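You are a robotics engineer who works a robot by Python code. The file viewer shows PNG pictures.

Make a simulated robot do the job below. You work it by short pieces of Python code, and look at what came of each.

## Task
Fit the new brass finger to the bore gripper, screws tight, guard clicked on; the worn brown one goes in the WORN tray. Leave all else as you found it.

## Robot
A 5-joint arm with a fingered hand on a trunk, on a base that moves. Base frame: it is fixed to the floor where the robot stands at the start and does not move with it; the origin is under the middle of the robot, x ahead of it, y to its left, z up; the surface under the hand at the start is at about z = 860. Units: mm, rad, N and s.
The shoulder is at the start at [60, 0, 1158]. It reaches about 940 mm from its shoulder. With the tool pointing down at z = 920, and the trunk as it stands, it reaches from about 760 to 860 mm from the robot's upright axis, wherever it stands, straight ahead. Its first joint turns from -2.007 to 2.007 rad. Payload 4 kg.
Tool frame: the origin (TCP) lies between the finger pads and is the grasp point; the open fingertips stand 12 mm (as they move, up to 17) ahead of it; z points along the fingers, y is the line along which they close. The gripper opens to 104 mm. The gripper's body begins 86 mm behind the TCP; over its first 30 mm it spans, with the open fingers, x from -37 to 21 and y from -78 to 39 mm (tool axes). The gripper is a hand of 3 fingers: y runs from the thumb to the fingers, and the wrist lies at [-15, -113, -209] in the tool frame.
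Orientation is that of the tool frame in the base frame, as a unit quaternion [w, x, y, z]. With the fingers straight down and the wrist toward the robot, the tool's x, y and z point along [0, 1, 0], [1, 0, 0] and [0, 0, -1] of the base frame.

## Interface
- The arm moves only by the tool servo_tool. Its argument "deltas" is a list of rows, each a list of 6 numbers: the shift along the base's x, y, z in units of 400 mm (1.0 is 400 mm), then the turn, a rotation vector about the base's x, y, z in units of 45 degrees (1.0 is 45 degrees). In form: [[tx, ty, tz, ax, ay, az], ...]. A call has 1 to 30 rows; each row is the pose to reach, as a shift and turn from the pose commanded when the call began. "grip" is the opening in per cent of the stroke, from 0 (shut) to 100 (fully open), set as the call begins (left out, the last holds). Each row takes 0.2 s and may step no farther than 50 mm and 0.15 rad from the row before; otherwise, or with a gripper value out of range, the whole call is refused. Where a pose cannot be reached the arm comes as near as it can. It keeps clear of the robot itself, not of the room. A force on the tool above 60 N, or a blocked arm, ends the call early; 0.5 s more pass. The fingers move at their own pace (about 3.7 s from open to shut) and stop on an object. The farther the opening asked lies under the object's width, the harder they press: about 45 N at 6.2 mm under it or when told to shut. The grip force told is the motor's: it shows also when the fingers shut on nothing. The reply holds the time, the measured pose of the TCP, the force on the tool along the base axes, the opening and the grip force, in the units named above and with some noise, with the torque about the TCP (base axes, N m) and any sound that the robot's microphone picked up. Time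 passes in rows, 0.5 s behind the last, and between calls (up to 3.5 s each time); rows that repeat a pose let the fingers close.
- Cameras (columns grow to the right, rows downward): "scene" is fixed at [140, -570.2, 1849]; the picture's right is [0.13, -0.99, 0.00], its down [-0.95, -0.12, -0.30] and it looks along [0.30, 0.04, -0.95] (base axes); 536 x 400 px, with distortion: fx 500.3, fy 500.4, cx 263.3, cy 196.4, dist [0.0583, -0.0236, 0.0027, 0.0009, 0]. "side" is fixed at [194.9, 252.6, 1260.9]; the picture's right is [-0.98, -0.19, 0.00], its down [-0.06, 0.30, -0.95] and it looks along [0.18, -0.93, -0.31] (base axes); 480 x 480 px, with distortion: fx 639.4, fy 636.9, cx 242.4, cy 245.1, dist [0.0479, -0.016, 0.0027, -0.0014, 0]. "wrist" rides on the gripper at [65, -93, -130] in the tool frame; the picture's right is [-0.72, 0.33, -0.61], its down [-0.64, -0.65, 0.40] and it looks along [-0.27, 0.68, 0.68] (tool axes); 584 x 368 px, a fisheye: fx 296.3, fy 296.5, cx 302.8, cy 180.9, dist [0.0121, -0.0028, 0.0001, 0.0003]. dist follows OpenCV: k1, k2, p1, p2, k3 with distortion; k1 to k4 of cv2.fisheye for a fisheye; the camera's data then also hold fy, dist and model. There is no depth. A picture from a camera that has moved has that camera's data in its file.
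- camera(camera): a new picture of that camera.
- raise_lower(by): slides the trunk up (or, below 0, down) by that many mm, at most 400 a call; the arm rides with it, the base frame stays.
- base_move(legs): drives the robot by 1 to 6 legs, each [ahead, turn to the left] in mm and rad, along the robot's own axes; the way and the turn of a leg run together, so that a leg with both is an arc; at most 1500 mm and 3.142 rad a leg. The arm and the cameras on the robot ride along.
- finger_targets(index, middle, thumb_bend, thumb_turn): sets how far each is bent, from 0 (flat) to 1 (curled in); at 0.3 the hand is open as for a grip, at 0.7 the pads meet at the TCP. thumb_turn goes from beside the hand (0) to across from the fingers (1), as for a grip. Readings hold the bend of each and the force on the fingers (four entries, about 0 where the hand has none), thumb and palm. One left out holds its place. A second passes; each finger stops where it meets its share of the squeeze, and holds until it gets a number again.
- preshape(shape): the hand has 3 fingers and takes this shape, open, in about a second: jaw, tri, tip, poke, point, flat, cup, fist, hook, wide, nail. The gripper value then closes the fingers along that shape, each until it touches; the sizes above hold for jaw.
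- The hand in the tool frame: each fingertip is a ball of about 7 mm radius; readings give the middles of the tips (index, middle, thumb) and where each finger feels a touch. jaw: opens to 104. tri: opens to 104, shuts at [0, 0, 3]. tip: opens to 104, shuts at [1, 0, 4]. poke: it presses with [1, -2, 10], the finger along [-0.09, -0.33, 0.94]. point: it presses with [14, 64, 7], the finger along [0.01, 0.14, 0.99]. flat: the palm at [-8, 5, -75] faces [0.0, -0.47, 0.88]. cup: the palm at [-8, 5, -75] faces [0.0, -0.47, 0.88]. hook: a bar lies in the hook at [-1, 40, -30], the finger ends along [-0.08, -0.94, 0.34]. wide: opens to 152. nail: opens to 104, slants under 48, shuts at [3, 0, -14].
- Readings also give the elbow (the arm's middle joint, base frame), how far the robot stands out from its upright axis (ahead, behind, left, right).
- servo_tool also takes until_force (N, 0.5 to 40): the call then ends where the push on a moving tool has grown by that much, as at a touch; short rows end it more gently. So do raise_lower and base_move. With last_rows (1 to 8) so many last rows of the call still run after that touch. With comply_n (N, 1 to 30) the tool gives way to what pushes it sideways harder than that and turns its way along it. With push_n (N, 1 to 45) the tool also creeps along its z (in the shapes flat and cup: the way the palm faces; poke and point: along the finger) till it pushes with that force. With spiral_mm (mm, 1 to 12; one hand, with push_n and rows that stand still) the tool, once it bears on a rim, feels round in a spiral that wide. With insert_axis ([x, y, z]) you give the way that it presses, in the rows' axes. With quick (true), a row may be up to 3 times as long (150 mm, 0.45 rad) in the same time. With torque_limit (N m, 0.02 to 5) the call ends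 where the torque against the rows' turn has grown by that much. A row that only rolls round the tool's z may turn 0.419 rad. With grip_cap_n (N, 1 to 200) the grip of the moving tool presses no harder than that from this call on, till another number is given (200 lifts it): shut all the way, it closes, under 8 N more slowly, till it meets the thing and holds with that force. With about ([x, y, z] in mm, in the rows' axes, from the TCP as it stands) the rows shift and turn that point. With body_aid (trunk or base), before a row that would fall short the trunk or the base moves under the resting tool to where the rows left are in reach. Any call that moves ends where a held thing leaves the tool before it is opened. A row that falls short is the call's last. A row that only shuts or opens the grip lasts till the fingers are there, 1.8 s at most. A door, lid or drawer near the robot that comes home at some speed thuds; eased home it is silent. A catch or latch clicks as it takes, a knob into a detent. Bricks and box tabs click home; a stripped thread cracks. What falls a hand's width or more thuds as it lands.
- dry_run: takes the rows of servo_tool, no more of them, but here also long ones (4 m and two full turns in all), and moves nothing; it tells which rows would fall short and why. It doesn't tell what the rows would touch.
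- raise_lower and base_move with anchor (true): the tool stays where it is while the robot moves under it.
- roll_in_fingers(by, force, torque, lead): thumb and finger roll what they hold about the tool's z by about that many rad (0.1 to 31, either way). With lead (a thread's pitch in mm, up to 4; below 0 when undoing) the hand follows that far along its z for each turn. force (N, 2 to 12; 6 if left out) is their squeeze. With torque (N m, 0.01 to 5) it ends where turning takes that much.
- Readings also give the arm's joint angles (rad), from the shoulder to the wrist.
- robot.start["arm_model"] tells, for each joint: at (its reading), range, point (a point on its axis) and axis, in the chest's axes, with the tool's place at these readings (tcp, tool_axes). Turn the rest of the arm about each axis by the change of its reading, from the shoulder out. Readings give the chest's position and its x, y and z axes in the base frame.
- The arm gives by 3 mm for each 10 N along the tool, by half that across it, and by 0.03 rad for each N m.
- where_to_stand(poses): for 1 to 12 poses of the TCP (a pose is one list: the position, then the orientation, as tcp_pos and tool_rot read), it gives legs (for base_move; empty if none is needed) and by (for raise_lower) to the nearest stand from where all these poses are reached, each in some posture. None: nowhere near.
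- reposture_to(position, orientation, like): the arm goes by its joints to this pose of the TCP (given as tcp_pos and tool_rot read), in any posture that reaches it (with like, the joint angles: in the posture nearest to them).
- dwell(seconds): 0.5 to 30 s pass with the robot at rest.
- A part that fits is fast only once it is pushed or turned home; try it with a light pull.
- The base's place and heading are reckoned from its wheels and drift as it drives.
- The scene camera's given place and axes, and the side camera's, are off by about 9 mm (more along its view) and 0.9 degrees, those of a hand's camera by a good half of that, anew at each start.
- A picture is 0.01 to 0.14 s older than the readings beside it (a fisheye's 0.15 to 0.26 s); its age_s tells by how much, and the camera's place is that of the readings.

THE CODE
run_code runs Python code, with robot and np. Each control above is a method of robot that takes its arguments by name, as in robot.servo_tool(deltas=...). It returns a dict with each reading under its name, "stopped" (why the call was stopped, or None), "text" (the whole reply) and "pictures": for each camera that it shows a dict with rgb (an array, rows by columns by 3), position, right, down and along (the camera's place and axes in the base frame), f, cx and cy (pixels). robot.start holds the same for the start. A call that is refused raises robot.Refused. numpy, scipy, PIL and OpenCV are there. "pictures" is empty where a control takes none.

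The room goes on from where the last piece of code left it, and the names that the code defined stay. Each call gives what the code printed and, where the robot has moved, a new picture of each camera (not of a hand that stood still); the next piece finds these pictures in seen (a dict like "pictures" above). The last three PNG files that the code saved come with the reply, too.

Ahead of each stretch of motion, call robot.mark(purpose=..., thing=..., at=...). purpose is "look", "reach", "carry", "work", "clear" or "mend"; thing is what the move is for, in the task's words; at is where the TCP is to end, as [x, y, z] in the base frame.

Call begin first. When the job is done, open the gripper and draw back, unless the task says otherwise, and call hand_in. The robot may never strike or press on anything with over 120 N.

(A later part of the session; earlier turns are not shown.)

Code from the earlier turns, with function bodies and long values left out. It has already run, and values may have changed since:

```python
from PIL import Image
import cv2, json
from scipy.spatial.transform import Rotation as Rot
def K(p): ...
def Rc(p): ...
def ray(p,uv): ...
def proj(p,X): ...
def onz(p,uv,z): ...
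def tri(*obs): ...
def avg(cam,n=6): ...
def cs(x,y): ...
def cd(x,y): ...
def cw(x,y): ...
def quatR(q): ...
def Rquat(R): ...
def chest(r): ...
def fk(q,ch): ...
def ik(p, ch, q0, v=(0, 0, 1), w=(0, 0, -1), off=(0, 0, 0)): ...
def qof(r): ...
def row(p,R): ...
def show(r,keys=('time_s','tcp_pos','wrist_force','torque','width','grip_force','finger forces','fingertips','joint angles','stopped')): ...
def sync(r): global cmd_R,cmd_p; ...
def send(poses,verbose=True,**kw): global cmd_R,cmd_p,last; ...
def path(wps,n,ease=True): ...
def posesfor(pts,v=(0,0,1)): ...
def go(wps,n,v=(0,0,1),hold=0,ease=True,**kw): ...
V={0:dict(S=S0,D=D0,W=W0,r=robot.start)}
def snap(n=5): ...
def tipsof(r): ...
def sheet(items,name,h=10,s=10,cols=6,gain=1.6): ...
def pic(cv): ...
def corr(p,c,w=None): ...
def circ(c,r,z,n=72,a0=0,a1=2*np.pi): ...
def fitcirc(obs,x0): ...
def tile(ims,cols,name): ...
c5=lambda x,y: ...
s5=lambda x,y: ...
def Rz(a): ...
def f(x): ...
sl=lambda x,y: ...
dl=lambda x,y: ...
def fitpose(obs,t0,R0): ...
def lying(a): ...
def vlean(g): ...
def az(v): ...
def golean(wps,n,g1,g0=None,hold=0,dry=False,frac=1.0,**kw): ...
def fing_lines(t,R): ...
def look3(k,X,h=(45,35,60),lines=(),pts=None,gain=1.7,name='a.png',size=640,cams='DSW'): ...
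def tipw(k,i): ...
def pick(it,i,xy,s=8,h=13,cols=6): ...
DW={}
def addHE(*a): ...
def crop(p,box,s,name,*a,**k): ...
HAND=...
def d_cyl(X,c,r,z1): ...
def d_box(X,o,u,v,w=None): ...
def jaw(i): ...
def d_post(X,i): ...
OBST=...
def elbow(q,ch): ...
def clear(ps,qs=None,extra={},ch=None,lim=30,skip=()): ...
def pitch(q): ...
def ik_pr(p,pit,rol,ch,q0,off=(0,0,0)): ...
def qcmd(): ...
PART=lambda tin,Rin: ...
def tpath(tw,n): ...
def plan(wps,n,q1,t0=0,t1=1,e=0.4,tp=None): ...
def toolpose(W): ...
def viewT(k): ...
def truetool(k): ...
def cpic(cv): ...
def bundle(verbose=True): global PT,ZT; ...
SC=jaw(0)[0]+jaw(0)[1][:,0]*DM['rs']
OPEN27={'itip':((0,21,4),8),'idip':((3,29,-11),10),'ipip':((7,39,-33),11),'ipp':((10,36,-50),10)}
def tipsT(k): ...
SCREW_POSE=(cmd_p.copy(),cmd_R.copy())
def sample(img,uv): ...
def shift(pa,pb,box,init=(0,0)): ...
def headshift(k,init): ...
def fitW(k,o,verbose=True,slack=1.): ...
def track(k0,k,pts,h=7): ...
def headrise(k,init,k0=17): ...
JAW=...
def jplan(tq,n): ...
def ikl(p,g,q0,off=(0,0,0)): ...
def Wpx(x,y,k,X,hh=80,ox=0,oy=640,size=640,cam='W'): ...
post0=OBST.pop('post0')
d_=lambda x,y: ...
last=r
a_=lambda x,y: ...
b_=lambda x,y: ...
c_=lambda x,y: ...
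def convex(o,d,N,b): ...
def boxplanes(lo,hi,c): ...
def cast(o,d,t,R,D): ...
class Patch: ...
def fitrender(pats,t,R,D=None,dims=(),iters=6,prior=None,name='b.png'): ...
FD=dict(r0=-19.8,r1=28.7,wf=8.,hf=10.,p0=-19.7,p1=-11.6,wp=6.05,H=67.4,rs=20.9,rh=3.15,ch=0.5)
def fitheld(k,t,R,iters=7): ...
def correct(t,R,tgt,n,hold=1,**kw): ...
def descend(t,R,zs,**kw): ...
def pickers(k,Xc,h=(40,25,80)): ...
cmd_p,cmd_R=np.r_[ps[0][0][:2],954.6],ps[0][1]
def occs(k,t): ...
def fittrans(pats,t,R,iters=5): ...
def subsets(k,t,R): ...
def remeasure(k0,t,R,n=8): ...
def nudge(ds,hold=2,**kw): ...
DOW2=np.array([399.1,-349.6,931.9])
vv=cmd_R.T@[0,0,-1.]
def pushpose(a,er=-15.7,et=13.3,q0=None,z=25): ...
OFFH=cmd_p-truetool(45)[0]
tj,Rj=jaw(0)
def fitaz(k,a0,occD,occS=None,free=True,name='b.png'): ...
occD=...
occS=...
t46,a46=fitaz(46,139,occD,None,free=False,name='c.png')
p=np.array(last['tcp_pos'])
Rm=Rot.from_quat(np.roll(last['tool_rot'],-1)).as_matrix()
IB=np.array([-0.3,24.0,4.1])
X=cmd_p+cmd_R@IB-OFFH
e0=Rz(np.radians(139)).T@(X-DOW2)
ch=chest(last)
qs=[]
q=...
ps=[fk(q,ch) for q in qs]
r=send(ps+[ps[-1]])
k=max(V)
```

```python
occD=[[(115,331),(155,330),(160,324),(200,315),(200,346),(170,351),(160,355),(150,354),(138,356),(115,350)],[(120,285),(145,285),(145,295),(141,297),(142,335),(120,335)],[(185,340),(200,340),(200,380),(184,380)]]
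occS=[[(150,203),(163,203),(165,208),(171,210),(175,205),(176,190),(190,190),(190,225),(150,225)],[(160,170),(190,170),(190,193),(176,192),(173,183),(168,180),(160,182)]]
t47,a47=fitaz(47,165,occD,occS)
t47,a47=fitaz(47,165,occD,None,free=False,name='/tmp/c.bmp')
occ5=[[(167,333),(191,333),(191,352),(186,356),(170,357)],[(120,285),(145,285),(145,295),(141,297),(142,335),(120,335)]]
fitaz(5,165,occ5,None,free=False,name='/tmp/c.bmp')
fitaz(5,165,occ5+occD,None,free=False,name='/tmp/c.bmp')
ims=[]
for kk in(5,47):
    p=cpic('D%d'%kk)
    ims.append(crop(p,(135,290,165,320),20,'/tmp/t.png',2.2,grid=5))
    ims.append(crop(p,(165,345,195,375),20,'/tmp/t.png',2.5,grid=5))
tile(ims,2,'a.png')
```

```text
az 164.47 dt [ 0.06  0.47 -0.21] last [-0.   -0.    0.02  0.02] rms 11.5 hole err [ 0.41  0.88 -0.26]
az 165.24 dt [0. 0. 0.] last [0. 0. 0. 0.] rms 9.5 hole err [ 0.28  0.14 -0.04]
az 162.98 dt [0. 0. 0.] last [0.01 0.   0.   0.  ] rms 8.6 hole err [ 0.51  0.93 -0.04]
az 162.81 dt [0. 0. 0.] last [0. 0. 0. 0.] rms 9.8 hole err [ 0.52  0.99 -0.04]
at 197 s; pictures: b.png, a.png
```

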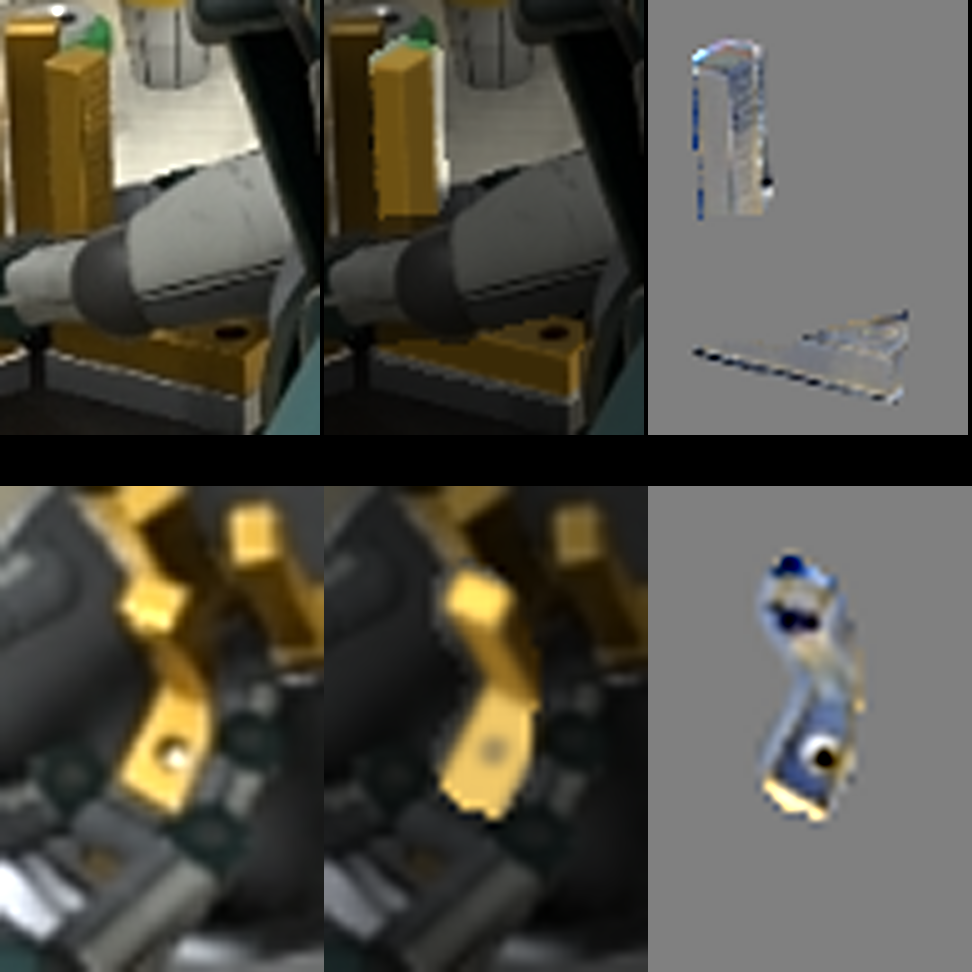

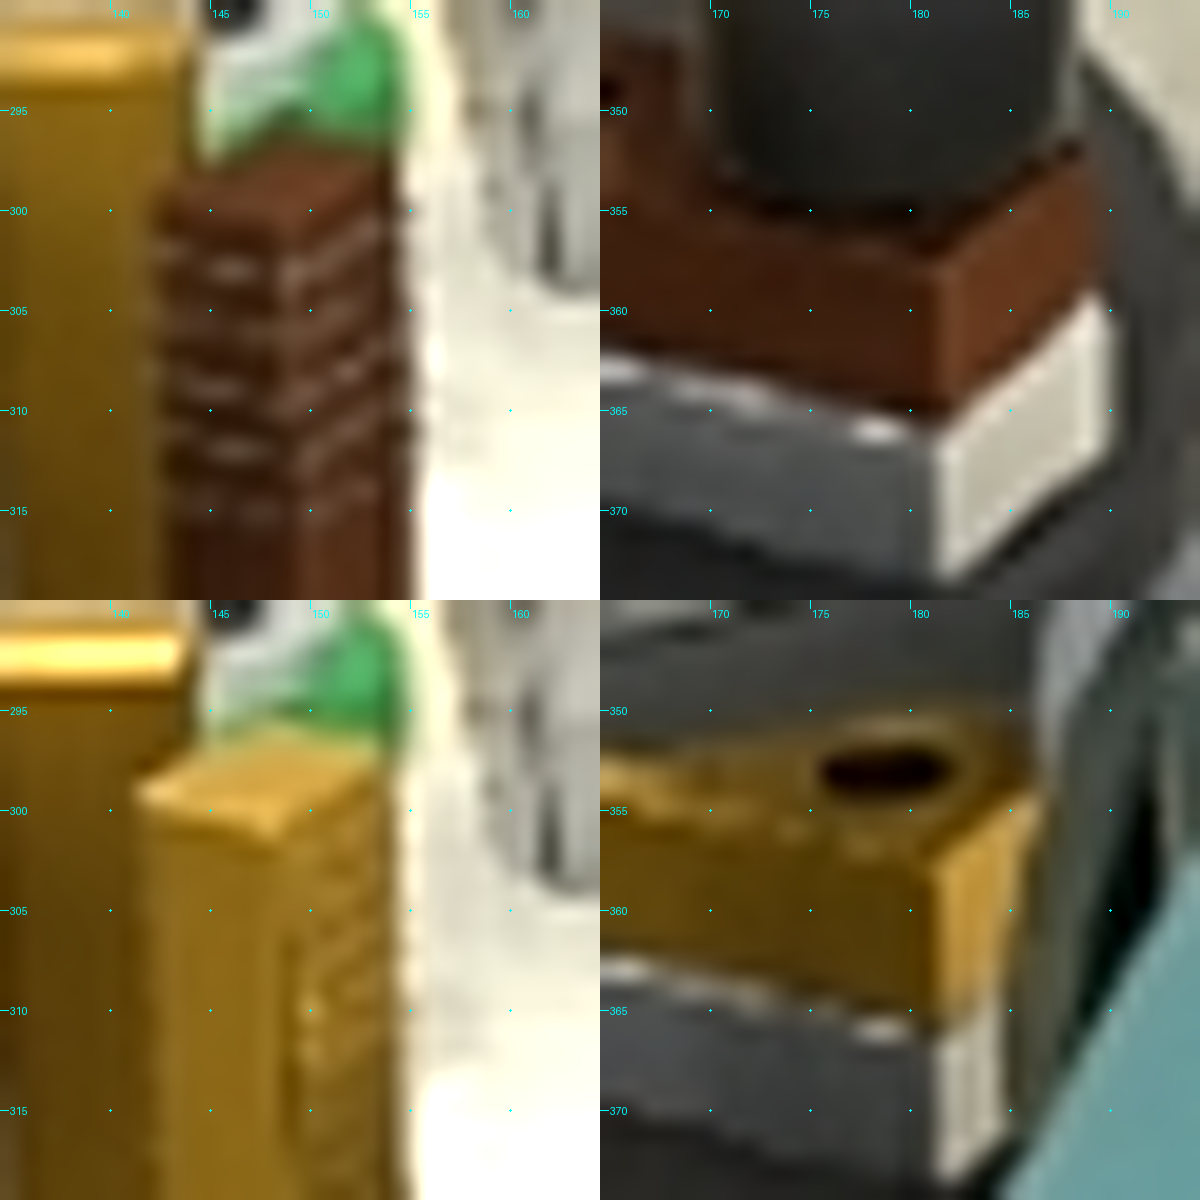

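```python
print(sorted(DW.keys()))
for kk in range(28,36):
    r_=V[kk]['r'];print(kk,r_['tcp_pos'],r_['width'],r_.get('shape'),r_.get('joint angles',r_.get('joint_angles')),r_.get('robot x, y, heading'))
print(V[47]['r'].keys())
Xs=np.array([270,-702,885.])
ims=[]
for cv,hh in(('S47',22),('W47',40),('W31',70),('W32',70)):
    p=cpic(cv);u,w=proj(p,Xs).round().astype(int);H_,W_=p['rgb'].shape[:2]
    u=int(np.clip(u,hh,W_-hh));w=int(np.clip(w,hh,H_-hh))
    ims.append(crop(p,(u-hh,w-hh,u+hh,w+hh),640//(2*hh),'/tmp/t.png',2.2,grid=10,lines=[proj(p,circ(np.r_[Xs[:2],z],9)) for z in(877,893)] if 0 else []))
tile(ims,2,'a.png')
```

```text
[0, 1, 2, 3, 5, 6, 7, 12, 13, 16, 17, 18, 19, 20, 21, 22, 24, 26, 27, 33, 37, 38, 39, 40, 41, 42, 43, 44, 45]
28 [411.6, -353.8, 987.4] 5.3 jaw [1.035, 1.225, 0.0, 2.407, 0.0, -1.92, 1.471] [101.1, -0.7, -0.002]
29 [412.0, -352.5, 1008.3] 5.2 jaw [1.035, 1.155, 0.0, 2.459, 0.0, -1.904, 1.473] [101.1, -0.7, -0.002]
30 [298.5, -722.9, 929.5] 5.4 jaw [1.433, 1.433, 0.0, 1.353, 0.0, -1.079, 1.47] [101.1, -0.7, -0.002]
31 [297.0, -720.8, 919.4] 5.4 jaw [1.435, 1.422, 0.0, 1.358, 0.0, -1.021, 1.431] [101.1, -0.7, -0.002]
32 [296.8, -723.2, 959.2] 23.6 jaw [1.435, 1.312, 0.0, 1.457, 0.0, -1.007, 1.431] [101.1, -0.7, -0.002]
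33 [522.4, -248.5, 892.5] 18.7 tip [0.581, 0.888, 0.0, 2.306, 0.0, -0.812, -0.646] [101.1, -0.7, -0.002]
34 [561.4, -306.4, 873.3] 18.7 tip [0.644, 0.956, 0.0, 2.059, 0.0, -0.588, -0.503] [101.1, -0.7, -0.002]
35 [561.0, -306.8, 872.2] 4.6 tip [0.644, 0.96, 0.0, 2.058, 0.0, -0.59, -0.503] [101.1, -0.7, -0.002]
dict_keys(['stopped', 'text', 'time_s', 'tcp_pos', 'tool_rot', 'wrist_force', 'torque', 'width', 'grip_force', 'shape', 'bend', 'finger forces', 'fingertips', 'touch', 'joint angles', 'elbow', "joints allow a turn about the tool's z of", 'trunk travel left (down, up)', 'robot x, y, heading', 'stands out', 'chest position', 'chest axes'])
at 197 s; pictures: a.png
```

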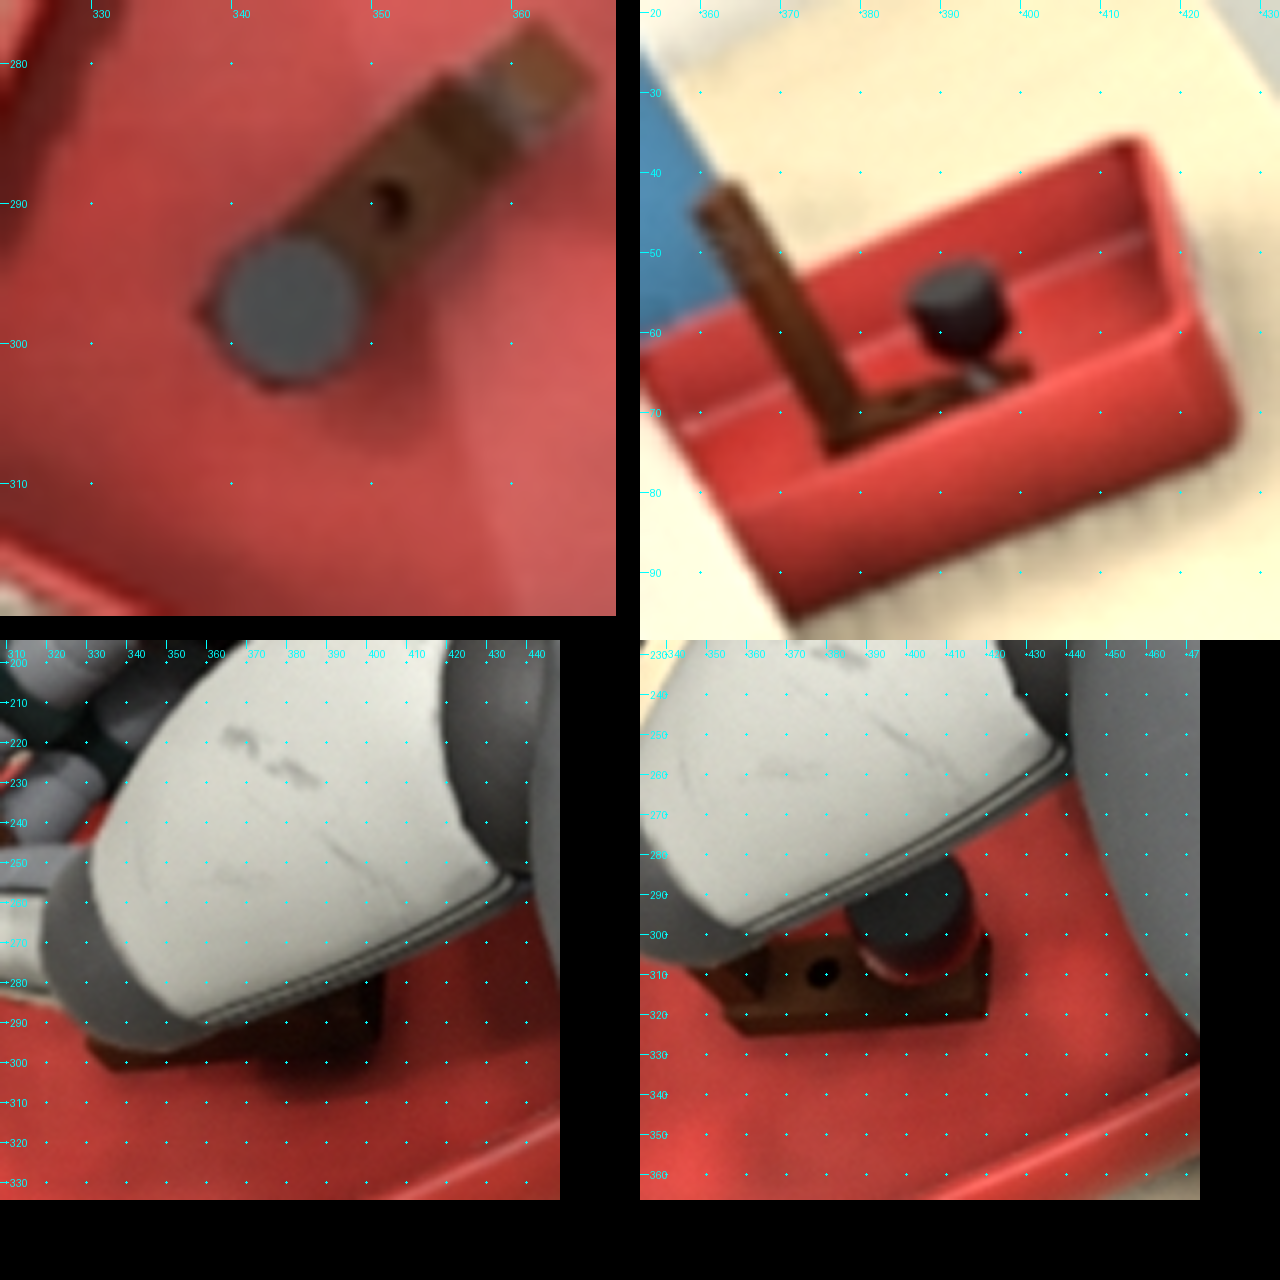

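```python
def T3(*o):
    A=np.zeros((3,3));b=np.zeros(3)
    for c,uv in o:
        p=cpic(c);d=ray(p,np.array([uv],float)).reshape(3);d/=np.linalg.norm(d);M=np.eye(3)-np.outer(d,d);A+=M;b+=M@p['position']
    X=np.linalg.solve(A,b);return X,[(proj(cpic(c),X)-uv).round(1) for c,uv in o]
print('head',T3(('S47',(344.3,297.4)),('W47',(390.4,54.5)),('W32',(399,292))))
print('head',T3(('S47',(344.3,297.4)),('W47',(390.4,54.5))))
print('head',T3(('S47',(344.3,297.4)),('W32',(399,292))))
print('post',T3(('S47',(362.4,280.7)),('W47',(362,43.5))))
print('dowel',T3(('S47',(351.3,290)),('W32',(379.3,309.3))))
for z in(890,893,896): print(onz(cpic('S47'),(344.3,297.4),z),onz(cpic('W32'),(399,292),z))
print(onz(cpic('S47'),(351.3,290),873),onz(cpic('W32'),(379.3,309.3),873))
print(SCREW_POSE, OBST.keys(), HAND, OPEN27, JAW, PART)
for kk in range(15,28):
    r_=V[kk]['r'];print(kk,r_['tcp_pos'],r_['width'],r_.get('shape'),r_['joint angles'],r_['fingertips'])
```

```text
head (array([ 270.29, -698.49,  896.  ]), [array([ 0.5, -0.6]), array([ 0.1, -0.2]), array([1.9, 0.2])])
head (array([ 269.9 , -697.95,  895.73]), [array([ 0.1, -0.4]), array([ 0.5, -0.1])])
head (array([ 270.06, -697.9 ,  897.66]), [array([ 0.3, -0.6]), array([ 1.8, -0.7])])
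post (array([ 299.58, -723.6 ,  929.01]), [array([ 0.1, -0.2]), array([ 0.2, -0.1])])
dowel (array([ 288.04, -712.8 ,  877.51]), [array([ 0.1, -0.4]), array([ 1. , -0.5])])
[ 269.86 -698.59  890.  ] [ 270.74 -704.18  890.  ]
[ 269.47 -698.16  893.  ] [ 270.93 -701.93  893.  ]
[ 269.07 -697.73  896.  ] [ 271.12 -699.67  896.  ]
[ 287.88 -713.34  873.  ] [ 289.04 -716.42  873.  ]
(array([ 378.13, -344.54,  954.97]), array([[ 0.9 ,  0.44,  0.05],
       [ 0.44, -0.9 ,  0.02],
       [ 0.05, -0.  , -1.  ]])) dict_keys(['table', 'body', 'post1', 'post2', 'scr1', 'scr2', 'guard', 'ring', 'box', 'cardR', 'cardL', 'purple', 'green', 'ball', 'holder', 'stand', 'tray']) {'itip': ((1, 10, 4), 8), 'idip': ((3, 20, -10), 10), 'ipip': ((7, 35, -32), 11), 'ipp': ((10, 34, -50), 10), 'imcp': ((12, 30, -70), 13), 'mdip': ((-10, 3, -32), 10), 'mpip': ((-11, 28, -38), 11), 'mmcp': ((-14, 30, -72), 14), 'ttip': ((0, -11, 3), 9), 'tip': ((0, -19, -15), 11), 'tmcp': ((0, -33, -45), 13), 'tb': ((6, -38, -80), 20), 'palm': ((-8, 12, -88), 25), 'palm2': ((-8, -20, -102), 30), 'palm3': ((-12, -50, -125), 38), 'wr': ((-15, -71, -153), 45), 'wj': ((-15, -113, -209), 55), 'cam': ((68, -101, -138), 25)} {'itip': ((0, 21, 4), 8), 'idip': ((3, 29, -11), 10), 'ipip': ((7, 39, -33), 11), 'ipp': ((10, 36, -50), 10)} {'itip': ((6, 19, 4), 8), 'idip': ((8, 28, -11), 10), 'ipip': ((10, 39, -33), 11), 'mtip': ((-11, 19, 4), 8), 'mdip': ((-11, 32, -11), 10), 'mpip': ((-12, 48, -33), 11), 'ttip': ((0, -20, 3), 9), 'tip': ((0, -27, -15), 11), 'tmcp': ((0, -38, -45), 13)} <function <lambda> at 0x7fb8cb2cb240>
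15 [457.8, -342.9, 1020.3] 29.9 tip [0.888, 0.168, 0.0, 2.313, 0.0, 0.021, -0.014] [[0.0, 20.8, 4.1], [-9.5, -3.8, -47.1], [0.1, -22.0, 3.0]]
16 [457.4, -342.9, 1019.7] 29.9 tip [0.888, 0.185, 0.0, 2.318, 0.0, -0.003, -0.014] [[0.0, 20.8, 4.1], [-9.5, -3.8, -47.1], [0.1, -22.0, 3.0]]
17 [378.1, -344.5, 954.7] 29.9 tip [1.051, 0.283, 0.0, 2.496, 0.0, -0.286, 0.086] [[0.0, 20.8, 4.1], [-9.5, -3.8, -47.1], [0.1, -22.0, 3.0]]
18 [378.6, -344.8, 952.9] 15.8 tip [1.051, 0.283, 0.0, 2.494, 0.0, -0.286, 0.084] [[1.7, 14.0, 3.8], [-8.7, -3.9, -57.6], [0.2, -14.6, 3.0]]
19 [378.4, -344.7, 953.2] 23.5 tip [1.051, 0.283, 0.0, 2.494, 0.0, -0.284, 0.084] [[1.2, 18.3, 4.1], [-7.3, -3.6, -49.6], [0.4, -19.8, 3.1]]
20 [378.4, -344.7, 953.3] 27.7 tip [1.051, 0.283, 0.0, 2.494, 0.0, -0.284, 0.084] [[1.1, 20.0, 4.4], [-7.7, -4.6, -50.4], [0.6, -20.0, 1.9]]
21 [378.1, -345.1, 957.4] 21.0 tip [1.049, 0.271, 0.0, 2.496, 0.0, -0.274, 0.086] [[-0.2, 19.8, 5.5], [-8.5, -3.5, -50.3], [-0.4, -19.7, 2.8]]
22 [378.1, -345.1, 957.4] 23.2 tip [1.049, 0.271, 0.0, 2.496, 0.0, -0.274, 0.086] [[0.8, 18.7, 5.3], [-8.4, -3.0, -49.9], [-0.4, -19.7, 2.8]]
23 [378.2, -343.7, 957.6] 17.1 tip [1.049, 0.271, 0.0, 2.494, 0.0, -0.274, 0.086] [[-0.4, 15.5, 4.6], [-8.9, -2.7, -56.3], [0.1, -15.6, 1.9]]
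24 [378.1, -343.5, 961.9] 16.7 tip [1.049, 0.258, 0.0, 2.494, 0.0, -0.262, 0.086] [[0.0, 14.3, 4.1], [-9.2, -2.0, -58.5], [0.2, -17.3, 2.0]]
25 [378.5, -345.0, 1053.3] 93.8 jaw [1.049, 0.269, 0.0, 2.494, 0.0, -0.272, 0.086] [[5.0, 57.2, 2.8], [-10.9, 51.8, 4.1], [-0.4, -57.0, 1.9]]
26 [405.1, -349.1, 988.1] 31.7 jaw [1.044, 1.234, 0.0, 2.426, 0.0, -1.948, 1.471] [[5.5, 22.6, 3.5], [-10.5, 21.9, 3.3], [0.0, -24.0, 3.0]]
27 [410.2, -352.9, 988.4] 21.8 jaw [1.038, 1.225, 0.0, 2.41, 0.0, -1.923, 1.471] [[5.8, 16.9, 3.4], [-11.0, 16.5, 4.6], [1.1, -17.6, 2.8]]
at 197 s; pictures: none, as the robot has not moved
```

```python
OBST['post0']=post0
def boxd(c,R,h):
    c=np.array(c,float);h=np.array(h,float)
    def f(X):
        d=np.abs((X-c)@R)-h;return np.linalg.norm(np.maximum(d,0),axis=1)+np.minimum(d.max(1),0)
    return f
SH=np.array([269.8,-698.2,895.7]);WP=np.array([298.5,-722.7,896])
Rw_=Rz(np.radians(139.5))
OBST['wpost']=boxd(WP,Rw_,(4.2,6.1,33.5))
print(post0(np.array([[414.2,-353.6,980],[414.2,-353.6,1010]])))
ch=chest(last)
for g in(-3,-6,-9,-12):
    q=ikl(SH+[0,0,-6.5],g,np.array([1.4,.8,1.5,0,0]),off=(0.5,-0.5,3.5));print(g,q,fk(q,ch)[0]);clear([fk(q,ch)],[q],OPEN27)
    q=ikl(SC+[0,0,26-6.5],g,np.array([1.05,.28,2.49,-.28,0]),off=(0.5,-0.5,3.5));print(g,q,fk(q,ch)[0]);clear([fk(q,ch)],[q],OPEN27)
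print(cmd_p,cmd_R)
```

```text
[ 0.   11.06]
-3 [1.44 1.21 1.21 0.07 0.09] [ 269.15 -698.74  892.67]
{'table': (20.4, 'ttip', 0), 'holder': (23.1, 'cam', 0), 'tray': (-7.3, 'ttip', 0), 'wpost': (8.3, 'idip', 0)}
-3 [ 1.05  0.62  2.44 -0.57  0.09] [ 378.21 -345.16  954.91]
{'body': (18.9, 'ttip', 0), 'post1': (14.4, 'ipip', 0), 'post0': (8.8, 'ipp', 0)}
-6 [1.45 1.21 1.22 0.05 0.17] [ 268.93 -698.69  892.63]
{'table': (20.3, 'ttip', 0), 'holder': (25.0, 'cam', 0), 'tray': (-7.4, 'ttip', 0), 'wpost': (11.2, 'idip', 0)}
-6 [ 1.06  0.63  2.45 -0.59  0.17] [ 377.99 -345.19  954.87]
{'body': (18.9, 'ttip', 0), 'post1': (19.2, 'ipip', 0), 'post0': (12.3, 'idip', 0)}
-9 [1.45 1.21 1.24 0.03 0.26] [ 268.72 -698.61  892.58]
{'table': (20.3, 'ttip', 0), 'holder': (27.3, 'cam', 0), 'tray': (-7.4, 'ttip', 0), 'wpost': (14.0, 'idip', 0)}
-9 [ 1.07  0.63  2.46 -0.61  0.26] [ 377.76 -345.19  954.82]
{'body': (18.9, 'ttip', 0), 'post1': (24.0, 'ipip', 0), 'post0': (15.1, 'idip', 0)}
-12 [1.45 1.2  1.26 0.   0.34] [ 268.52 -698.51  892.52]
{'table': (20.3, 'ttip', 0), 'holder': (29.8, 'cam', 0), 'tray': (-7.4, 'ttip', 0), 'wpost': (16.7, 'idip', 0)}
-12 [ 1.07  0.64  2.47 -0.64  0.34] [ 377.54 -345.17  954.76]
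{'body': (18.8, 'ttip', 0), 'post1': (28.8, 'ipip', 0), 'post0': (17.8, 'idip', 0)}
[ 415.72 -342.5   960.09] [[ 0.22 -0.36  0.91]
 [-0.2  -0.93 -0.32]
 [ 0.96 -0.11 -0.27]]
at 197 s; pictures: none, as the robot has not moved
```

```python
OFFS=(0.5,-0.5,3.5)
qS=ikl(SH+[0,0,-6.5],-3,np.array([1.4,.8,1.5,0,0]),off=OFFS);pS_=fk(qS,ch)[0]
qS1=ikl(pS_+[0,0,26],-3,qS)
v_=cmd_R.T@[0,0,-1.]
p0=cmd_p.copy()
q=qcmd();pre=[];preq=[]
for d in([-1.5,-4,0.5],[-5,-8,5],[-10,-10,22],[-13,-14,48]):
    q,e=ik(p0+d,ch,q,v_);pre.append(fk(q,ch));preq.append(q);print(q,e)
EX={**OPEN27,'itip':((0,22.5,4),7),'ttip':((0,-25,3),8),'tip':((0,-31,-15),11)}
for j in range(4): clear(pre[j:j+1],preq[j:j+1],EX)
q1,e=ik(p0+[-18,-45,82],ch,q,vlean(-72));print(q1,e)
q2=ikl([300,-560,1030],-35,q1);print(q2)
q3=ikl(pS_+[0,8,65],-6,q2);print(q3)
N=22
ps,qs=jplan([((j+1)/N,preq[j]) for j in range(4)]+[(6/N,q1),(13.5/N,q2),(19.5/N,q3),(1,qS1)],N)
for p,_ in ps: print(p)
clear(ps[3:],qs[3:],EX)
```

```text
[ 1.02  1.2   2.42 -1.76  1.49] 8.872198696839382e-13
[ 1.04  1.18  2.43 -1.76  1.49] 3.6204533296650745e-13
[ 1.05  1.13  2.47 -1.74  1.49] 2.920973505520101e-13
[ 1.06  1.03  2.53 -1.7   1.49] 8.374147675850065e-12
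{'body': (22.5, 'mpip', 0), 'post1': (7.0, 'itip', 0), 'post2': (10.4, 'ttip', 0), 'scr2': (19.4, 'ttip', 0), 'post0': (2.4, 'itip', 0)}
{'body': (27.0, 'mpip', 0), 'post1': (11.3, 'itip', 0), 'post2': (9.0, 'ttip', 0), 'scr2': (24.1, 'ttip', 0), 'post0': (7.2, 'itip', 0)}
{'post1': (16.9, 'itip', 0), 'post2': (10.8, 'ttip', 0), 'post0': (9.4, 'ttip', 0)}
{'post1': (21.6, 'itip', 0), 'post2': (13.0, 'ttip', 0), 'post0': (8.8, 'ttip', 0)}
[ 1.1   0.89  2.54 -1.61  1.38] 3.0317106933729447e-13
[ 1.39  0.65  2.1  -0.47  0.86]
[1.44 1.04 1.35 0.1  0.17]
max step 31.8 0.137 limits [2.98 0.97 1.21 0.24 3.09] [0.51 1.5  0.03 1.91 1.51]
[ 414.22 -346.5   960.59]
[ 410.72 -350.5   965.09]
[ 405.72 -352.5   982.09]
[ 402.72 -356.5  1008.09]
[ 402.73 -373.21 1030.02]
[ 397.72 -387.5  1042.09]
[ 389.33 -403.52 1042.97]
[ 378.34 -425.86 1038.6 ]
[ 364.65 -451.79 1032.17]
[ 348.74 -478.76 1026.45]
[ 331.87 -504.76 1023.41]
[ 316.07 -528.59 1023.86]
[ 303.86 -550.03 1027.44]
[ 297.12 -570.78 1031.36]
[ 291.41 -596.65 1027.34]
[ 285.37 -624.42 1016.54]
[ 279.16 -650.09 1001.13]
[ 273.59 -670.97  983.26]
[ 269.88 -685.76  965.52]
[ 268.98 -694.31  948.97]
[ 269.04 -698.06  928.93]
[ 269.15 -698.74  918.67]
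{'post1': (21.6, 'itip', 0), 'post2': (13.0, 'ttip', 0), 'tray': (19.7, 'ttip', 18), 'post0': (8.8, 'ttip', 0), 'wpost': (8.3, 'idip', 18)}
at 197 s; pictures: none, as the robot has not moved
```

```python
q2=ikl([305,-560,1025],-38,q1)
ps,qs=jplan([((j+1)/N,preq[j]) for j in range(4)]+[(6/N,q1),(13.2/N,q2),(19.5/N,q3),(1,qS1)],N)
clear(ps[3:],qs[3:],EX)
robot.mark(purpose='reach',thing='screw',at=pS_.round(1).tolist())
r=send(ps+[ps[-1]]*2)
snap();k=max(V)
look3(k,tj+[0,0,25],h=(50,30,80),name='a.png',cams='DS')
look3(k,SH,h=(50,30,70),name='b.png',cams='SW',lines=[circ(SH,9,SH[2]),circ(SH,9,SH[2]-16.5)],gain=2.5)
```

```text
max step 32.9 0.143 limits [2.98 0.99 1.21 0.24 3.09] [0.51 1.5  0.03 1.91 1.51]
{'post1': (21.6, 'itip', 0), 'post2': (13.0, 'ttip', 0), 'tray': (19.7, 'ttip', 18), 'post0': (8.8, 'ttip', 0), 'wpost': (8.3, 'idip', 18)}
time_s: 201.5 | tcp_pos: [268.6, -698.0, 920.3] | wrist_force: [-0.5, -0.4, 0.4] | torque: [-0.03, -0.01, 0.0] | width: 33.0 | grip_force: 0.1 | finger forces: [0.1, 0.0, 0.0, 0.0, 0.1, 0.0] | fingertips: [[1.3, 23.0, 3.6], [-9.3, -4.1, -47.6], [0.2, -25.0, 2.5]] | joint angles: [1.442, 1.154, 0.0, 1.246, 0.0, 0.099, 0.089] | stopped: None
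   >> mean force: [-0.2, -0.05, -0.22]
   >> joints allow a turn about the tool's z of: [0.0, 0.0]
view 48
at 202 s; pictures: scene, wrist, side, a.png, b.png
```

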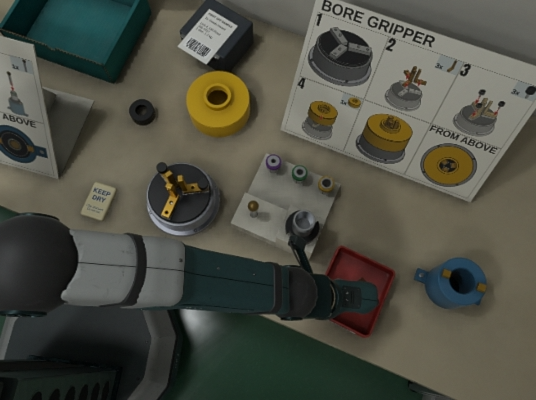

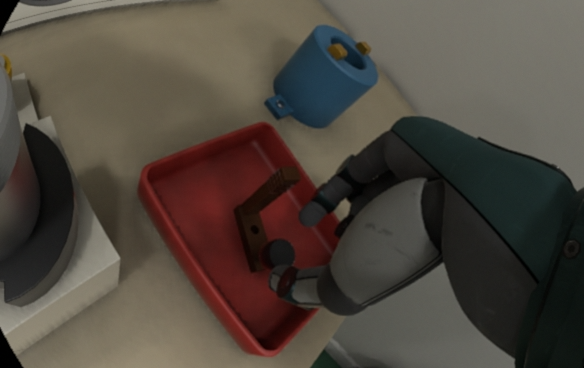

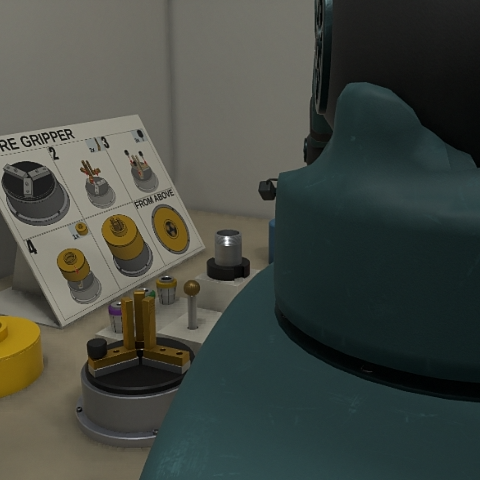

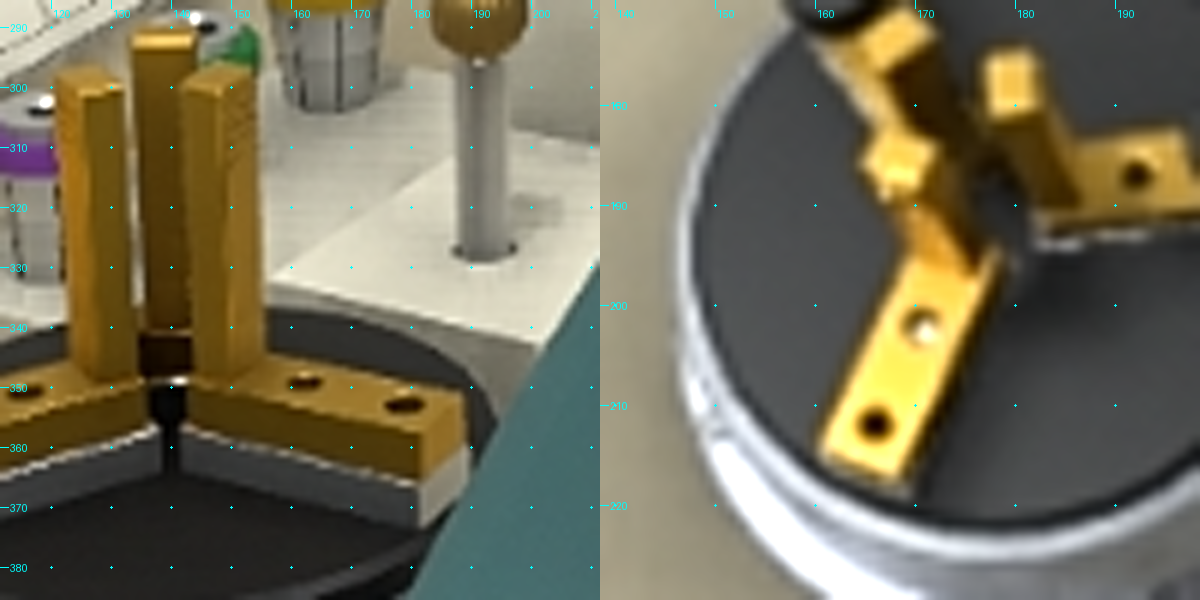

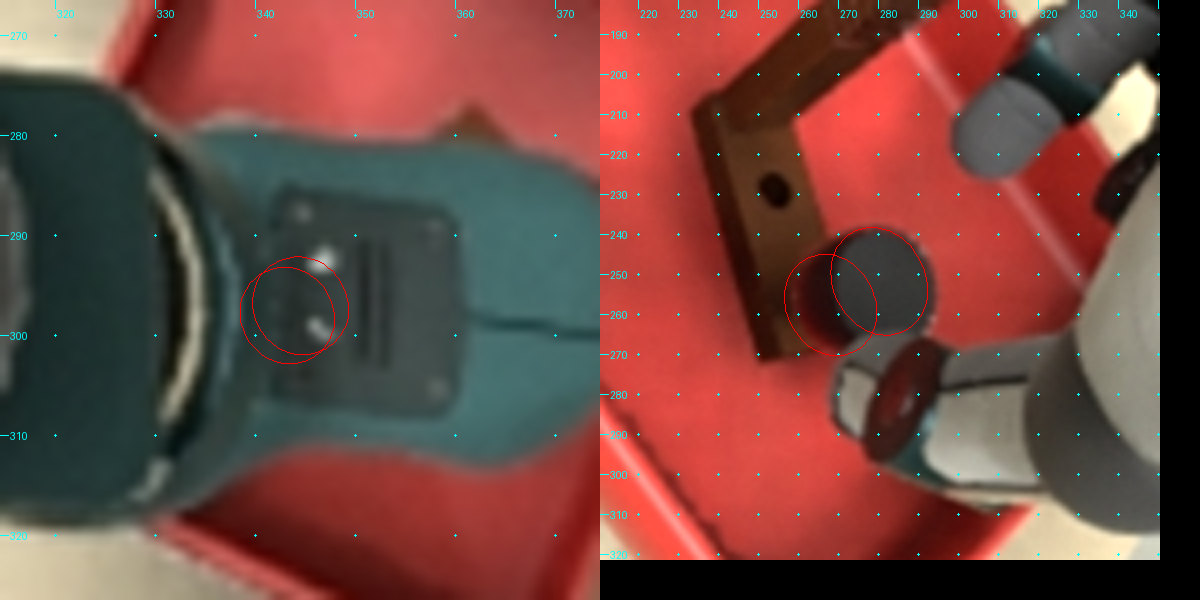

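```python
occD=[[(120,285),(145,285),(145,295),(141,297),(142,352),(120,352)]]
occS=[[(160,170),(190,170),(190,193),(178,192),(173,183),(168,180),(160,182)]]
fitaz(48,165,occD,occS,name='/tmp/c.bmp')
fitaz(48,165,occD,None,free=False,name='/tmp/c.bmp')
ims=[]
for kk in(5,48):
    p=cpic('D%d'%kk)
    ims.append(crop(p,(165,345,195,375),20,'/tmp/t.png',2.5,grid=5))
for kk in(33,48):
    p=cpic('S%d'%kk)
    ims.append(crop(p,(155,195,185,225),20,'/tmp/t.png',1.5,grid=5,pts=proj(p,[SC+[0,0,10*(kk==48)],DOW2+[0,0,6+4*(kk==48)]])))
tile(ims,2,'a.png')
p=cpic('W48');print(p.get('age_s'),toolpose(V[48]['W'])[0])
crop(p,(250,230,300,280),16,'b.png',3,grid=5,lines=[proj(p,circ(SH,9,SH[2])),proj(p,circ(SH,9,SH[2]-16.5))])
```

```text
az 166.51 dt [-0.08  0.1  -0.64] last [ 0.01 -0.01  0.02  0.  ] rms 10.6 hole err [ 0.08 -0.21 -0.68]
az 165.99 dt [0. 0. 0.] last [0. 0. 0. 0.] rms 10.0 hole err [ 0.21 -0.13 -0.04]
0.221 [ 269.61 -698.04  918.25]
at 202 s; pictures: a.png, b.png
```

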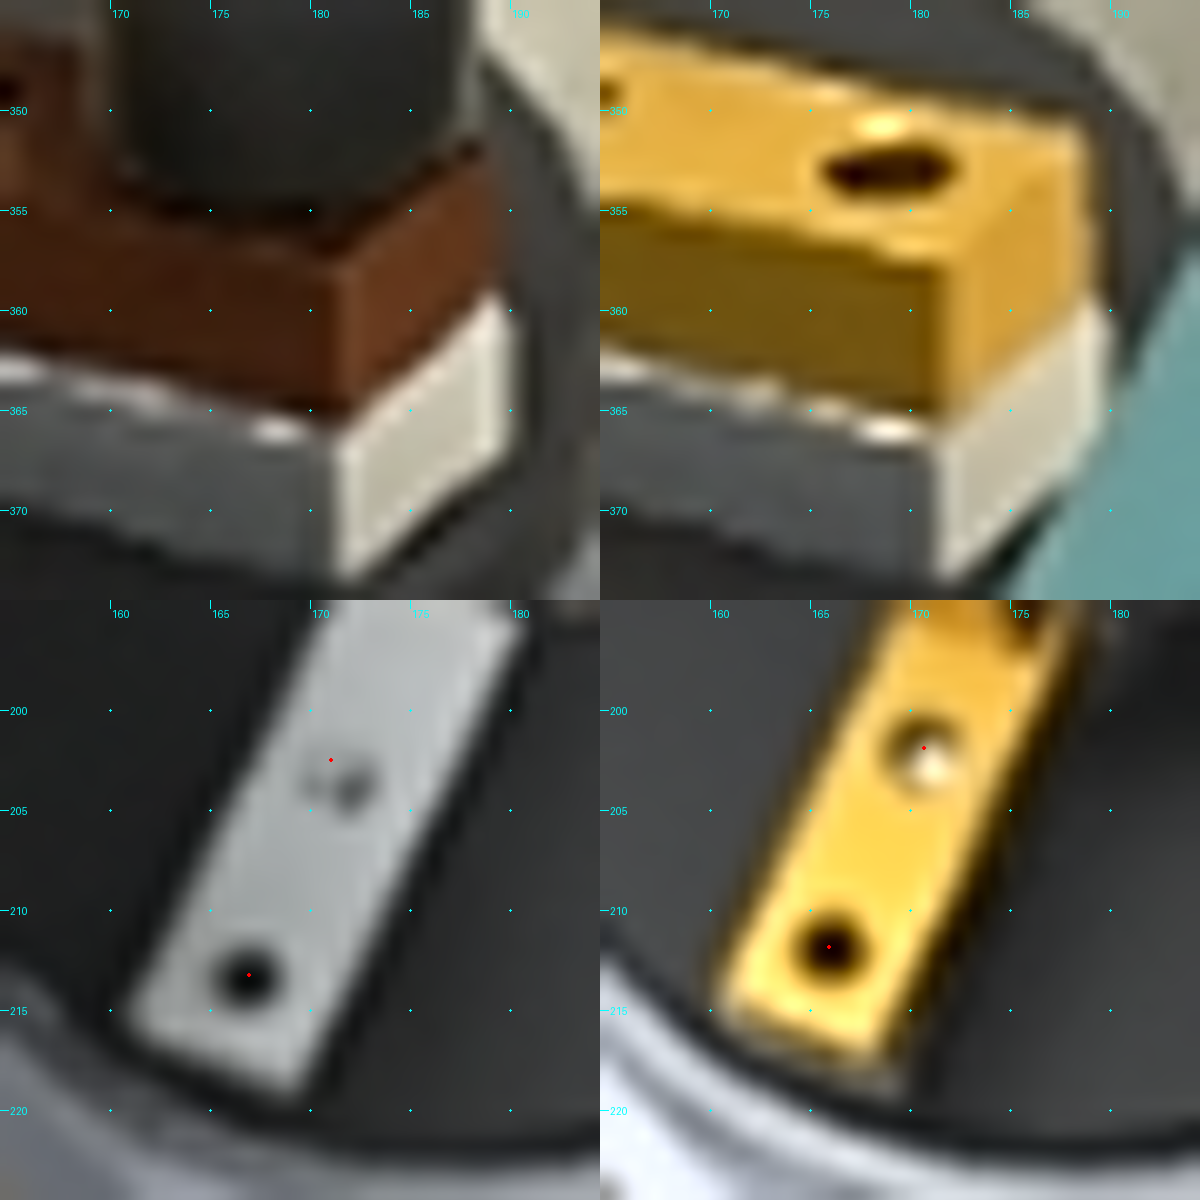

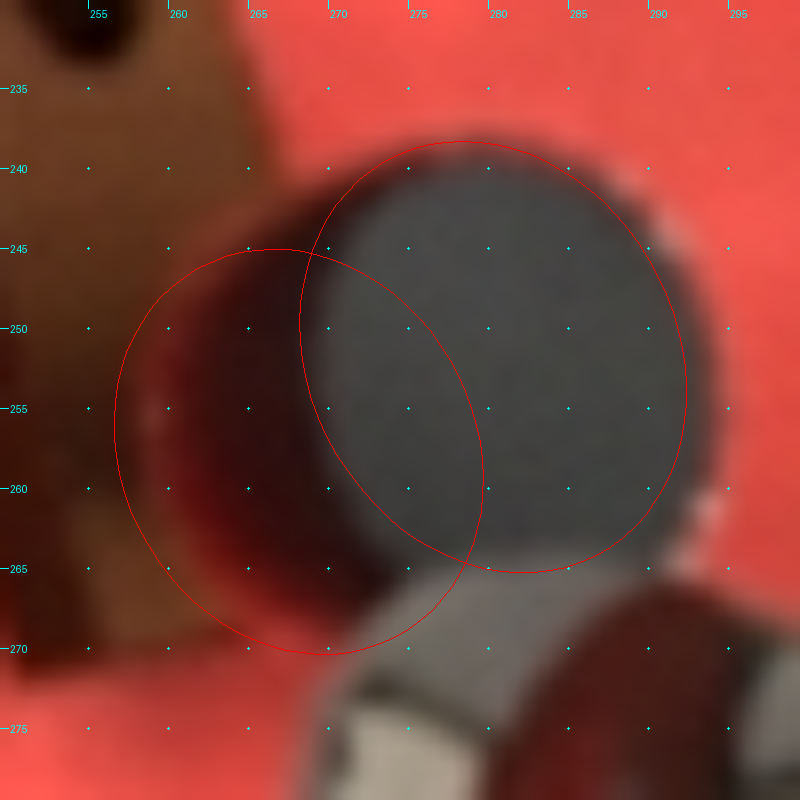

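```python
print(onz(cpic('W48'),(281.8,252.2),895.7),T3(('S47',(344.3,297.4)),('W47',(390.4,54.5)),('W48',(281.8,252.2))))
SH=np.array([269.1,-698.1,896.0])
qS=ikl(SH+[0,0,-6.5],-3,qS,off=OFFS);pS_=fk(qS,ch)[0]
r=golean([pS_],6,-3,hold=2,grip=25)
snap();k=max(V)
ims=[]
for kk,X in((17,SC+[0,0,26]),(k,SH)):
    p=cpic('W%d'%kk);ims.append(crop(p,(260,195,350,300),7,'/tmp/t.png',3,grid=10,lines=[proj(p,circ(X,9,X[2])),proj(p,circ(X,9,X[2]-16.5))]))
tile(ims,2,'a.png')
```

```text
[ 268.92 -698.46  895.7 ] (array([ 269.63, -697.98,  896.01]), [array([ 0.2, -0.3]), array([ 0.5, -0.4]), array([-0.9, -0.2])])
time_s: 203.2 | tcp_pos: [270.2, -698.9, 892.5] | wrist_force: [0.4, 0.0, -0.3] | torque: [-0.01, 0.0, -0.04] | width: 26.0 | grip_force: 0.1 | finger forces: [0.0, 0.0, 0.1, 0.0, 0.0, 0.0] | fingertips: [[1.1, 20.3, 4.1], [-8.0, -3.5, -47.9], [0.0, -21.4, 2.8]] | joint angles: [1.442, 1.213, 0.0, 1.21, 0.0, 0.075, 0.089] | stopped: None
   >> mean force: [-0.34, 0.1, -0.14]
   >> joints allow a turn about the tool's z of: [0.0, 0.0]
view 49
at 203 s; pictures: scene, wrist, side, a.png
```

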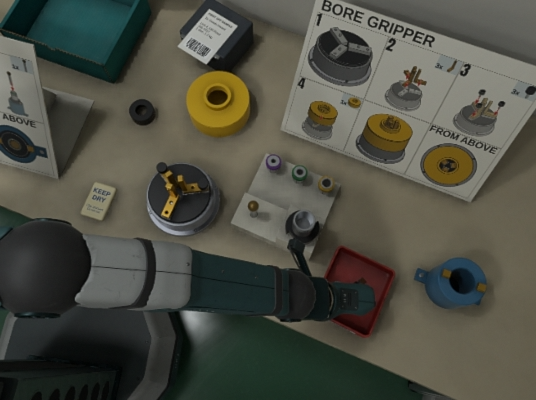

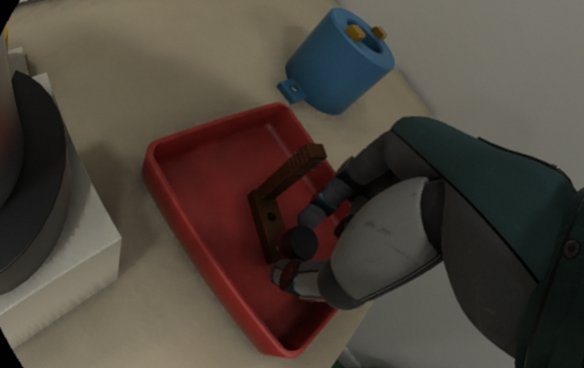

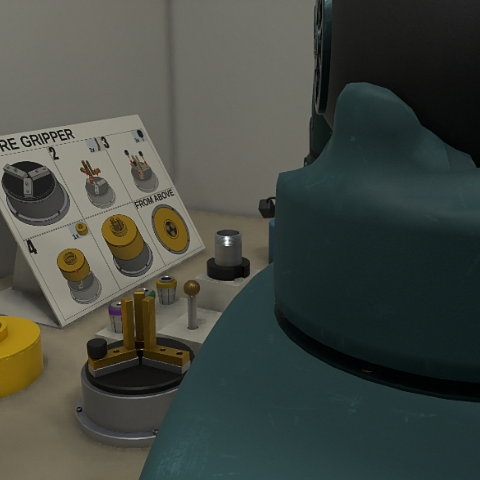

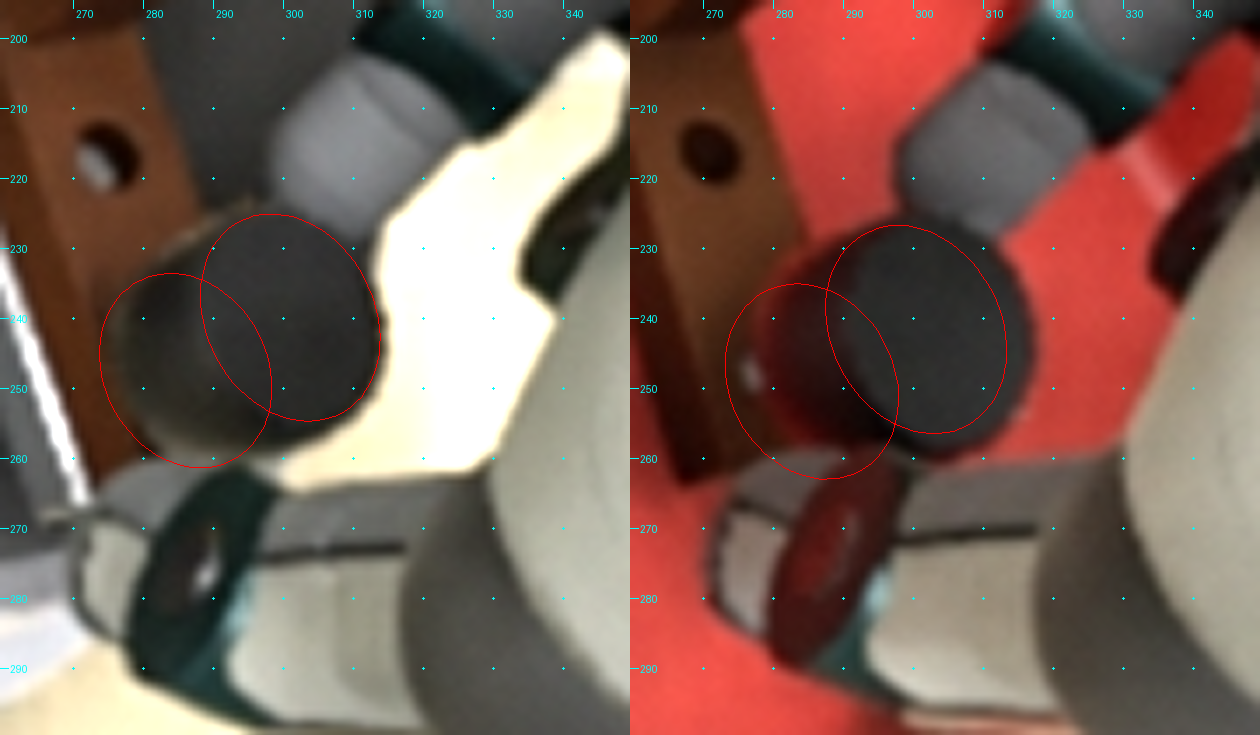

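```python
tw0=np.array([286.5,-712.5,862.3]);Rw0=Rz(np.radians(139.5))
p=cpic('W49')
crop(p,(230,130,350,280),6,'a.png',2.5,grid=10,lines=[proj(p,l) for l in fing_lines(tw0,Rw0)])
occ49=[[(272,236),(282,226),(298,220),(330,220),(330,290),(262,290),(270,262)]]
occ48=[[(255,246),(265,237),(298,230),(330,220),(330,290),(262,290),(257,266)]]
for kk,oc in((49,occ49),(48,occ48)):
    P=Patch('W%d'%kk,tw0,Rw0,oc)
    t,R,_=fitrender([P],tw0,Rw0,iters=10,name='b.png' if kk==49 else '/tmp/b.bmp')
    pt,Rt=truetool(kk)
    print(t,R[:,2],np.degrees(np.arctan2(R[1,0],R[0,0])),'axis at 27',t+R@[20.9,0,27],'tool',Rt.T@(t+R@[20.9,0,27]-pt),pt)
pt,Rt=truetool(17);print(Rt.T@(SC+[0,0,19.5]-pt))
pt,Rt=truetool(49)
for z in(894,896,898): X=onz(p,(303.8,243.4),z);print(X,Rt.T@(X-[0,0,6.5]-pt))
print(qcmd(),qof(last),fk(qof(last),chest(last))[0],cmd_p)
```

```text
last step [ 0.01  0.07  0.04  0.06  0.05 -0.03] sd [0.03 0.11 0.12 0.07 0.03 0.08] rms 3.1
[ 287.25 -712.19  866.38] [0. 0. 1.] 138.87500546652882 axis at 27 [ 271.58 -698.44  893.42] tool [ 3.35 -0.54  0.82] [ 268.23 -699.18  894.07]
last step [ 0.03  0.09  0.16 -0.05  0.01 -0.03] sd [0.03 0.11 0.16 0.07 0.04 0.08] rms 3.0
[ 288.01 -711.32  865.15] [-0.   -0.01  1.  ] 139.4646612180282 axis at 27 [ 272.05 -697.99  892.23] tool [ 1.15 -0.23 26.02] [ 269.55 -698.52  918.14]
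[0.79 0.18 4.62]
[ 265.99 -699.79  894.  ] [-2.61  0.52  6.44]
[ 266.82 -698.38  896.  ] [-1.6  -0.85  4.49]
[ 267.65 -696.97  898.  ] [-0.59 -2.22  2.55]
[1.44 1.21 1.21 0.07 0.09] [1.44 1.21 1.21 0.07 0.09] [ 269.04 -698.5   892.7 ] [ 268.45 -698.64  892.97]
at 203 s; pictures: a.png, b.png
```

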